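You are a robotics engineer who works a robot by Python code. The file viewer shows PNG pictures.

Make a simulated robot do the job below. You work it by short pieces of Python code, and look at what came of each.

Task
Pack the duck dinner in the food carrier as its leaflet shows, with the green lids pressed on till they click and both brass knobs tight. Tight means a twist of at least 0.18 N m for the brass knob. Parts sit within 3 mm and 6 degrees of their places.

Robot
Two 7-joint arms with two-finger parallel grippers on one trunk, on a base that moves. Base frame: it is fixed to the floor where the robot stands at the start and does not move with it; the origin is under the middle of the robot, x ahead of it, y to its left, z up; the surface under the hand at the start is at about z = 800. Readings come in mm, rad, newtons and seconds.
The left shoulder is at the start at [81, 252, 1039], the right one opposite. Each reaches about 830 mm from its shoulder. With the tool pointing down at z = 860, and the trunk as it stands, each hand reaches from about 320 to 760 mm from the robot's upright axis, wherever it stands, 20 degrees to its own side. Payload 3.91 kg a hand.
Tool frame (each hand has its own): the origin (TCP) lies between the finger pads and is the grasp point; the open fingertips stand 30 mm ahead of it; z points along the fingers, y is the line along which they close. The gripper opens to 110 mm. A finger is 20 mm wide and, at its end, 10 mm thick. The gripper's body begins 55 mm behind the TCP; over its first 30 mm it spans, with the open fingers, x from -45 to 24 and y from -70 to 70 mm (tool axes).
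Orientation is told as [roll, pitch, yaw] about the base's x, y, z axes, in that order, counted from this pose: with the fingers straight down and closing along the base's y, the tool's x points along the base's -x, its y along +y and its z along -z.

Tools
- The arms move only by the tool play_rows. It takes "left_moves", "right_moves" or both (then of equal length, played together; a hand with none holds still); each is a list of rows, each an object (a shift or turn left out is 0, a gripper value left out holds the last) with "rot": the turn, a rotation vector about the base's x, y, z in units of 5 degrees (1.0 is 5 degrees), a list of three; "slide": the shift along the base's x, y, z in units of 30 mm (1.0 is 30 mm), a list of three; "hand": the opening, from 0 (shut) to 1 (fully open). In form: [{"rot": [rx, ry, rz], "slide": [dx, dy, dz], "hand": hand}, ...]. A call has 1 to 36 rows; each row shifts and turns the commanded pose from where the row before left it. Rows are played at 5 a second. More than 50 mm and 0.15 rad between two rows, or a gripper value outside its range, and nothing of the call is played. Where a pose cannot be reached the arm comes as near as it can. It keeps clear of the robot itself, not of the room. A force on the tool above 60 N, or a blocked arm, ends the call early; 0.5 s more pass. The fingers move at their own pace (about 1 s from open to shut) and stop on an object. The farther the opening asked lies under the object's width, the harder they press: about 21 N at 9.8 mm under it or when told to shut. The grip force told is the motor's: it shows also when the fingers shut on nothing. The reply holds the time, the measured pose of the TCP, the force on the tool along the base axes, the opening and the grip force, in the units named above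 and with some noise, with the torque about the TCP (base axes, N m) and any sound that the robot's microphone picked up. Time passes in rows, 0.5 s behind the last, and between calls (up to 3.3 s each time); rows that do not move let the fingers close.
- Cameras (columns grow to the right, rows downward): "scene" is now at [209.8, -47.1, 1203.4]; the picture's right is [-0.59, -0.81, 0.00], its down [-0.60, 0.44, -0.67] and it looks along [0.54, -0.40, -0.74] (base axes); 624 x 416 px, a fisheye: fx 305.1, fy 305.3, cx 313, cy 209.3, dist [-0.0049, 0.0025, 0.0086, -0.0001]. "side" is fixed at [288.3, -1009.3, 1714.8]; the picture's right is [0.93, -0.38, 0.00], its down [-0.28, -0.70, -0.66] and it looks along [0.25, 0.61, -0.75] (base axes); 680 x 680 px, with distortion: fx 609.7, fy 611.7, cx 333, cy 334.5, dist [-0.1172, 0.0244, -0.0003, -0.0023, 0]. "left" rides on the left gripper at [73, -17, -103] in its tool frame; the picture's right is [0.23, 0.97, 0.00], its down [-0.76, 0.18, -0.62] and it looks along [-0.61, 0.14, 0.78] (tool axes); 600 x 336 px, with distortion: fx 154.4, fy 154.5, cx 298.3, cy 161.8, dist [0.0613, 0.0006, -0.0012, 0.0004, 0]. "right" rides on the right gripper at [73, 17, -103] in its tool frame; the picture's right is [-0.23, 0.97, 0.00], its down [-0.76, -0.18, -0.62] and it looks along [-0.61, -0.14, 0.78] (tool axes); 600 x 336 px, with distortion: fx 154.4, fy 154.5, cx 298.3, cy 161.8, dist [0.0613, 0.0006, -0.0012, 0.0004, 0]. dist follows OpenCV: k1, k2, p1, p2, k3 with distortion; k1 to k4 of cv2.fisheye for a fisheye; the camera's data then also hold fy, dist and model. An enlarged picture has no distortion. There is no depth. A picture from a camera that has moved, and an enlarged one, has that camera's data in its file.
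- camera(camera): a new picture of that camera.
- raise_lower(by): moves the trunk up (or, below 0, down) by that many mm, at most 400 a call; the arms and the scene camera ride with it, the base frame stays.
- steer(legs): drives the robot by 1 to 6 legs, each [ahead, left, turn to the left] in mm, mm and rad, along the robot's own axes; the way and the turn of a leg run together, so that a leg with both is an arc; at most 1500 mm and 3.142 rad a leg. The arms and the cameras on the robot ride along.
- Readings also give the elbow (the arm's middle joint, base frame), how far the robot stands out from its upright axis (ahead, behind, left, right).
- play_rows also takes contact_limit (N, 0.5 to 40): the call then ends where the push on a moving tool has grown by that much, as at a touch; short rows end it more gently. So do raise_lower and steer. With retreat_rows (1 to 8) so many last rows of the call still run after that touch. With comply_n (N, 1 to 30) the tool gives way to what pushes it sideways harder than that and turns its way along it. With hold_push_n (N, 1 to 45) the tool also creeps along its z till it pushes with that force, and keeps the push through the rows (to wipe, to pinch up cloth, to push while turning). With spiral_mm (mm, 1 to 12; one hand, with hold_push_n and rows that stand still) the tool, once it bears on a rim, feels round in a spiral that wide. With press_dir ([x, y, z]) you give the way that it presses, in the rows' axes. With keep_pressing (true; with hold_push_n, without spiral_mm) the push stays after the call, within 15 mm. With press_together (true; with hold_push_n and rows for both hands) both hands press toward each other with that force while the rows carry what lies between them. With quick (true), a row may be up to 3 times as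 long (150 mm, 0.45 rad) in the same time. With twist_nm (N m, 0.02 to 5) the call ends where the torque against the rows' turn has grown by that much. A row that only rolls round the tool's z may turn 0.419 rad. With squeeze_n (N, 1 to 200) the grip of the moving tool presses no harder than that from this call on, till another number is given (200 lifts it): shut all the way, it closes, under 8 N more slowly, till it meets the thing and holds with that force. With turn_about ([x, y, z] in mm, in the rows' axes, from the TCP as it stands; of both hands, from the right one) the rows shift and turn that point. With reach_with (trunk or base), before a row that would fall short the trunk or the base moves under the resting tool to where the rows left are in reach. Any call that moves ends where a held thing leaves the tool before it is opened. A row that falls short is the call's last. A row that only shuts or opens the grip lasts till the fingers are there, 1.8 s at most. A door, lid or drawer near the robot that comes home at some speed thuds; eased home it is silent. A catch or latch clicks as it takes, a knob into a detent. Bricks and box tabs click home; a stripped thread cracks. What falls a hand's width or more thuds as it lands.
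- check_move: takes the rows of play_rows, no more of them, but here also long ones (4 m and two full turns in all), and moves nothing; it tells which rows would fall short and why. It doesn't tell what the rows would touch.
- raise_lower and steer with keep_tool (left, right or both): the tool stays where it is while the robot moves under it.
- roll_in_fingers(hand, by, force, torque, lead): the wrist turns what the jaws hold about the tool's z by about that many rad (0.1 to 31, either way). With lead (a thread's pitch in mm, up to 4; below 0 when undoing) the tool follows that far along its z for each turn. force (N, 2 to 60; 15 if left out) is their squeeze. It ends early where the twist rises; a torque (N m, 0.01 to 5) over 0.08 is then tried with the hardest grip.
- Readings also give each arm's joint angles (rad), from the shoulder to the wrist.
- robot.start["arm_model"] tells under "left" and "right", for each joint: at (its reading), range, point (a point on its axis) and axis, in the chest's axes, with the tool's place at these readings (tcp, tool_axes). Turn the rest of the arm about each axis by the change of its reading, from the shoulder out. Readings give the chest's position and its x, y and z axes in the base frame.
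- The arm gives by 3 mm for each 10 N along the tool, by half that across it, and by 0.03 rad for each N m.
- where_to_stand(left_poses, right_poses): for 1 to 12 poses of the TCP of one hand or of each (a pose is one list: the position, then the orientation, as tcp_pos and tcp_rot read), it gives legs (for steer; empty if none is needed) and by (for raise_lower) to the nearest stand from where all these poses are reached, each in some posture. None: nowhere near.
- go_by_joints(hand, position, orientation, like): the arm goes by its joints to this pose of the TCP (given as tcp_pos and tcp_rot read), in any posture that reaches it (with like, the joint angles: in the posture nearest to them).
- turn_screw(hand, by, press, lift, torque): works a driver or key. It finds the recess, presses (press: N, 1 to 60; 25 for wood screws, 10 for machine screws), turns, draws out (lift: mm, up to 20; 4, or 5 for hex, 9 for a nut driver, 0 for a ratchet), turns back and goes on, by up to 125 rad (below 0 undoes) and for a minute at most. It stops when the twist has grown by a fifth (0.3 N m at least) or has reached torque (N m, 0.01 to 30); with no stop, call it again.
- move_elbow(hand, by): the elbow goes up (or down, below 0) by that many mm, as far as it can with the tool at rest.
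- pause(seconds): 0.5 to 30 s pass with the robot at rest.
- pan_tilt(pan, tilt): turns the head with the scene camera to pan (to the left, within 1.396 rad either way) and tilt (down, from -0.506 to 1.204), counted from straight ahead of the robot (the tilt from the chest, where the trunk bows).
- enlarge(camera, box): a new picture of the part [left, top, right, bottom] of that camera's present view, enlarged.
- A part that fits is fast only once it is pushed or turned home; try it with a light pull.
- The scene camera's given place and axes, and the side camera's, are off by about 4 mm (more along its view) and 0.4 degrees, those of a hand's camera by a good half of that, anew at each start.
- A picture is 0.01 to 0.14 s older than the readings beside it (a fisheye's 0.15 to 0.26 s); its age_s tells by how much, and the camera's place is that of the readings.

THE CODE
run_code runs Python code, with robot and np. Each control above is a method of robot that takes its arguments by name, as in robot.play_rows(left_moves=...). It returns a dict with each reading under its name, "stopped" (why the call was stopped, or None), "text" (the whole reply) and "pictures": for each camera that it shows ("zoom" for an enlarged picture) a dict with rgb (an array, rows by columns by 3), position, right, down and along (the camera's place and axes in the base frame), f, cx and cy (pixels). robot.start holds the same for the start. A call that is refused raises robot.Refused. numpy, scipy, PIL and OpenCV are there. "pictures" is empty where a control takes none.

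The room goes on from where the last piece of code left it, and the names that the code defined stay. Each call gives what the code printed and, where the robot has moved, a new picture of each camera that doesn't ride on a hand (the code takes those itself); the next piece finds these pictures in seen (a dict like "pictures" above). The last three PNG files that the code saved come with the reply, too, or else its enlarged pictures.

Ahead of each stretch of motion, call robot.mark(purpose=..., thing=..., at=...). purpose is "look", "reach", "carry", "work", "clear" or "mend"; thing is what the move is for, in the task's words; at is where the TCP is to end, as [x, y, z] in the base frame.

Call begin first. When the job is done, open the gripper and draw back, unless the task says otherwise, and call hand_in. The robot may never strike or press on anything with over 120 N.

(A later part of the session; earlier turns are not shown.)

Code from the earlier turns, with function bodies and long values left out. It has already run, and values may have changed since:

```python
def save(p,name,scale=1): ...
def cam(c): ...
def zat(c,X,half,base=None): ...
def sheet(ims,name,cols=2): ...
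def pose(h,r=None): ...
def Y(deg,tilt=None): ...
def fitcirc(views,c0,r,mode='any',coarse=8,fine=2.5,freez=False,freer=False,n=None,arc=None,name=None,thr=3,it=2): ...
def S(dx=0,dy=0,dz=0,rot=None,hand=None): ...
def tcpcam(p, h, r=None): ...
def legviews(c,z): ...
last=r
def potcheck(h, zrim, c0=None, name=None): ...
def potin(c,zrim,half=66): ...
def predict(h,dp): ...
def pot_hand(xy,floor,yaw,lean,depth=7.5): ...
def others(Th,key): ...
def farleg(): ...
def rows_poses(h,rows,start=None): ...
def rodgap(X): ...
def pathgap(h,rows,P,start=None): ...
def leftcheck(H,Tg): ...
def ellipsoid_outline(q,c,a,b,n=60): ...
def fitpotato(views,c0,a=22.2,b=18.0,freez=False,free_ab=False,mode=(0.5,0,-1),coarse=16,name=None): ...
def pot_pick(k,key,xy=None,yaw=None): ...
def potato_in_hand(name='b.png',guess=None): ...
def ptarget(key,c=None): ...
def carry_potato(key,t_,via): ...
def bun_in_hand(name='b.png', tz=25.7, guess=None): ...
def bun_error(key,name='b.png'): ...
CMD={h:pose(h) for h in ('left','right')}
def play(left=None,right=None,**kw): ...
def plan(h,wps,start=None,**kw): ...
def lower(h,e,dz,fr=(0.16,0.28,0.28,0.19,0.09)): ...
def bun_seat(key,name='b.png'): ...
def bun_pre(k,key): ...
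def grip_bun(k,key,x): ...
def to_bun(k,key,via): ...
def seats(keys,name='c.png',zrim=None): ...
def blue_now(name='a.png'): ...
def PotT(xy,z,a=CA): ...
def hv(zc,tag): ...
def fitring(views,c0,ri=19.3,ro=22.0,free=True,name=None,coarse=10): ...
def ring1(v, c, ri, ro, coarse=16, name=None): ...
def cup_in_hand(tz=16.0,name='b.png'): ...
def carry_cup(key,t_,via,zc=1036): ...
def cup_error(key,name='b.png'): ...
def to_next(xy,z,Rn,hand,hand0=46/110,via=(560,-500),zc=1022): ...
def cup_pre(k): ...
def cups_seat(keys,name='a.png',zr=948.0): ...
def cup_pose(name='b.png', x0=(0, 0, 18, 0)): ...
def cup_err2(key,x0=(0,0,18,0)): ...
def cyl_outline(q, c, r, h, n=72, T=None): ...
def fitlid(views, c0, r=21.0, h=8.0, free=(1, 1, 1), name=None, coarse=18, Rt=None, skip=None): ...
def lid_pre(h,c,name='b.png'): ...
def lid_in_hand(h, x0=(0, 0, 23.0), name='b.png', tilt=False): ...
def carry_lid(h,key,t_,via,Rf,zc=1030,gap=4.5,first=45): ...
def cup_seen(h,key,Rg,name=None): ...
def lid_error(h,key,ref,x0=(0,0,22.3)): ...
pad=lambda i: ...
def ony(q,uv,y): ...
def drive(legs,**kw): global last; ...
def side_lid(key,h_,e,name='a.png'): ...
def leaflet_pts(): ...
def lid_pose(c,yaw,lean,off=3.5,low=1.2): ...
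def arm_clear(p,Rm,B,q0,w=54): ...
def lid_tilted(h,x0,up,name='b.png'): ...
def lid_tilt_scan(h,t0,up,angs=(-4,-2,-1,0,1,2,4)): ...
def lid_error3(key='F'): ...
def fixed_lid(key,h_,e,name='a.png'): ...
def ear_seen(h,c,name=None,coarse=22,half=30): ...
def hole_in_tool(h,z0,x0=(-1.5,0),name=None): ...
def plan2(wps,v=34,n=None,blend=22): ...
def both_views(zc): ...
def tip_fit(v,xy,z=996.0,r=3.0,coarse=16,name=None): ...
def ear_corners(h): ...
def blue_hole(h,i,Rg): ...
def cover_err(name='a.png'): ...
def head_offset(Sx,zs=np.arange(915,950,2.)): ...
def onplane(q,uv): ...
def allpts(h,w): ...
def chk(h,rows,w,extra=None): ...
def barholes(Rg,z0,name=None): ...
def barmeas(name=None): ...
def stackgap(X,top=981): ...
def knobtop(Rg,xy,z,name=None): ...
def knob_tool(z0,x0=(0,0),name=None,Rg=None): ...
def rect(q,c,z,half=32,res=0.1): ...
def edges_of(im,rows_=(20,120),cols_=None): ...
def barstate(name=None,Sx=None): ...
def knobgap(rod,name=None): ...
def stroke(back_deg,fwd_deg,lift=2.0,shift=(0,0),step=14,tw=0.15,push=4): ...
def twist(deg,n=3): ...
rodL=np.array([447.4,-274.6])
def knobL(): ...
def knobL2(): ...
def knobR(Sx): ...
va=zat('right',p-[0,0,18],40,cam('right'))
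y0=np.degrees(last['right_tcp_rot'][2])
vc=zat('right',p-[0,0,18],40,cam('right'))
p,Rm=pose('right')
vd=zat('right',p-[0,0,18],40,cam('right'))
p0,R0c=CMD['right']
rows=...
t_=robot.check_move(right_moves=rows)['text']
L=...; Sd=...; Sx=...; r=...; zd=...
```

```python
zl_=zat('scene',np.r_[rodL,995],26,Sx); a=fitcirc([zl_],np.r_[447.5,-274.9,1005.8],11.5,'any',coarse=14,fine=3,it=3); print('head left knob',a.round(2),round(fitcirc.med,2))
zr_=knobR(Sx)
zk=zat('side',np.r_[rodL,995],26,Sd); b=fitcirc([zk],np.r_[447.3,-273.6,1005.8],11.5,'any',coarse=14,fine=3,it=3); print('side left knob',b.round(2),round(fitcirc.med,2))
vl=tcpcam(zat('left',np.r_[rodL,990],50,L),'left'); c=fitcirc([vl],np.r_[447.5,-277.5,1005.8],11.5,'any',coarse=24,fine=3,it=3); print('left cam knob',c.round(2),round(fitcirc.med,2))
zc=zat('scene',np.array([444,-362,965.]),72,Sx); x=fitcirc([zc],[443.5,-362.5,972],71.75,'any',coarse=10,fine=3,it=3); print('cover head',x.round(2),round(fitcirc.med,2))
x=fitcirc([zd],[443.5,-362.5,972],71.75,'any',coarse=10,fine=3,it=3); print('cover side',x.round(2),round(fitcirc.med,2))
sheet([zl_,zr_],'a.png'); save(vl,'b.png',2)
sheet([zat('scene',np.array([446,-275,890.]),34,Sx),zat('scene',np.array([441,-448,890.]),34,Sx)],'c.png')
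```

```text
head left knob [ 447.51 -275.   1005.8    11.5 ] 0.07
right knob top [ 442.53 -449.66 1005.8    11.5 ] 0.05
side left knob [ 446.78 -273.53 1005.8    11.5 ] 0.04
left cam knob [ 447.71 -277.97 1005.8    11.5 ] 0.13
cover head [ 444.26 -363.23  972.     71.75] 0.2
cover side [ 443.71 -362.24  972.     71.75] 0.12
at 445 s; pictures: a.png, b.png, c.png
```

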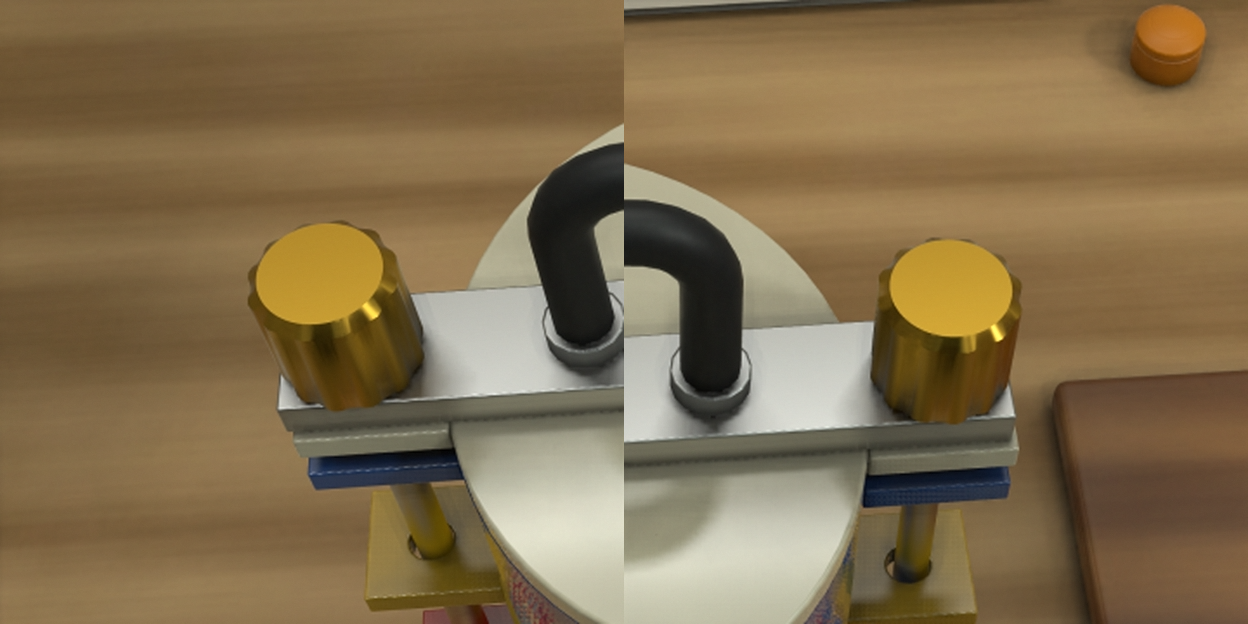

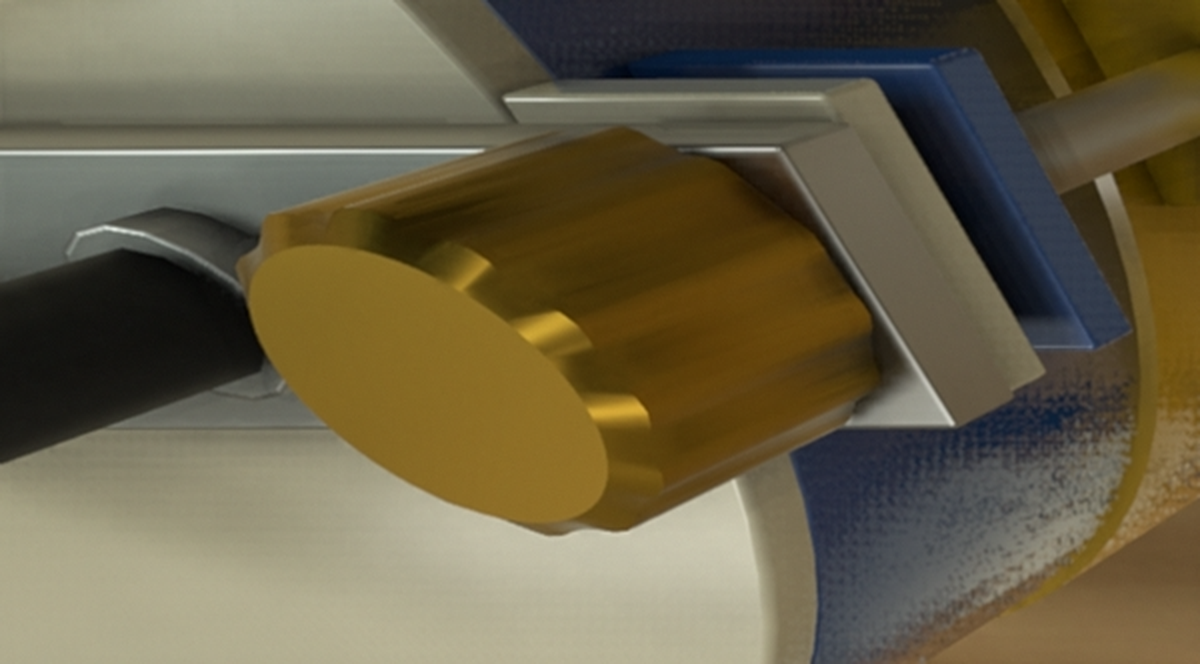

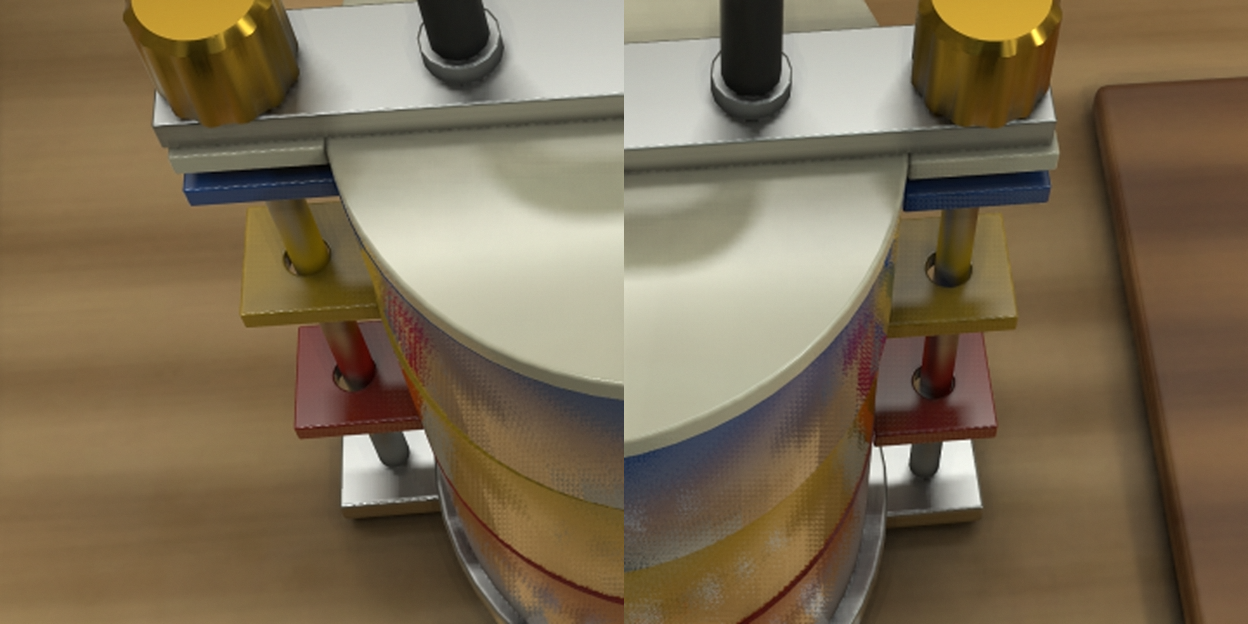

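Request:
hand_in()

```text
Handed in.
```

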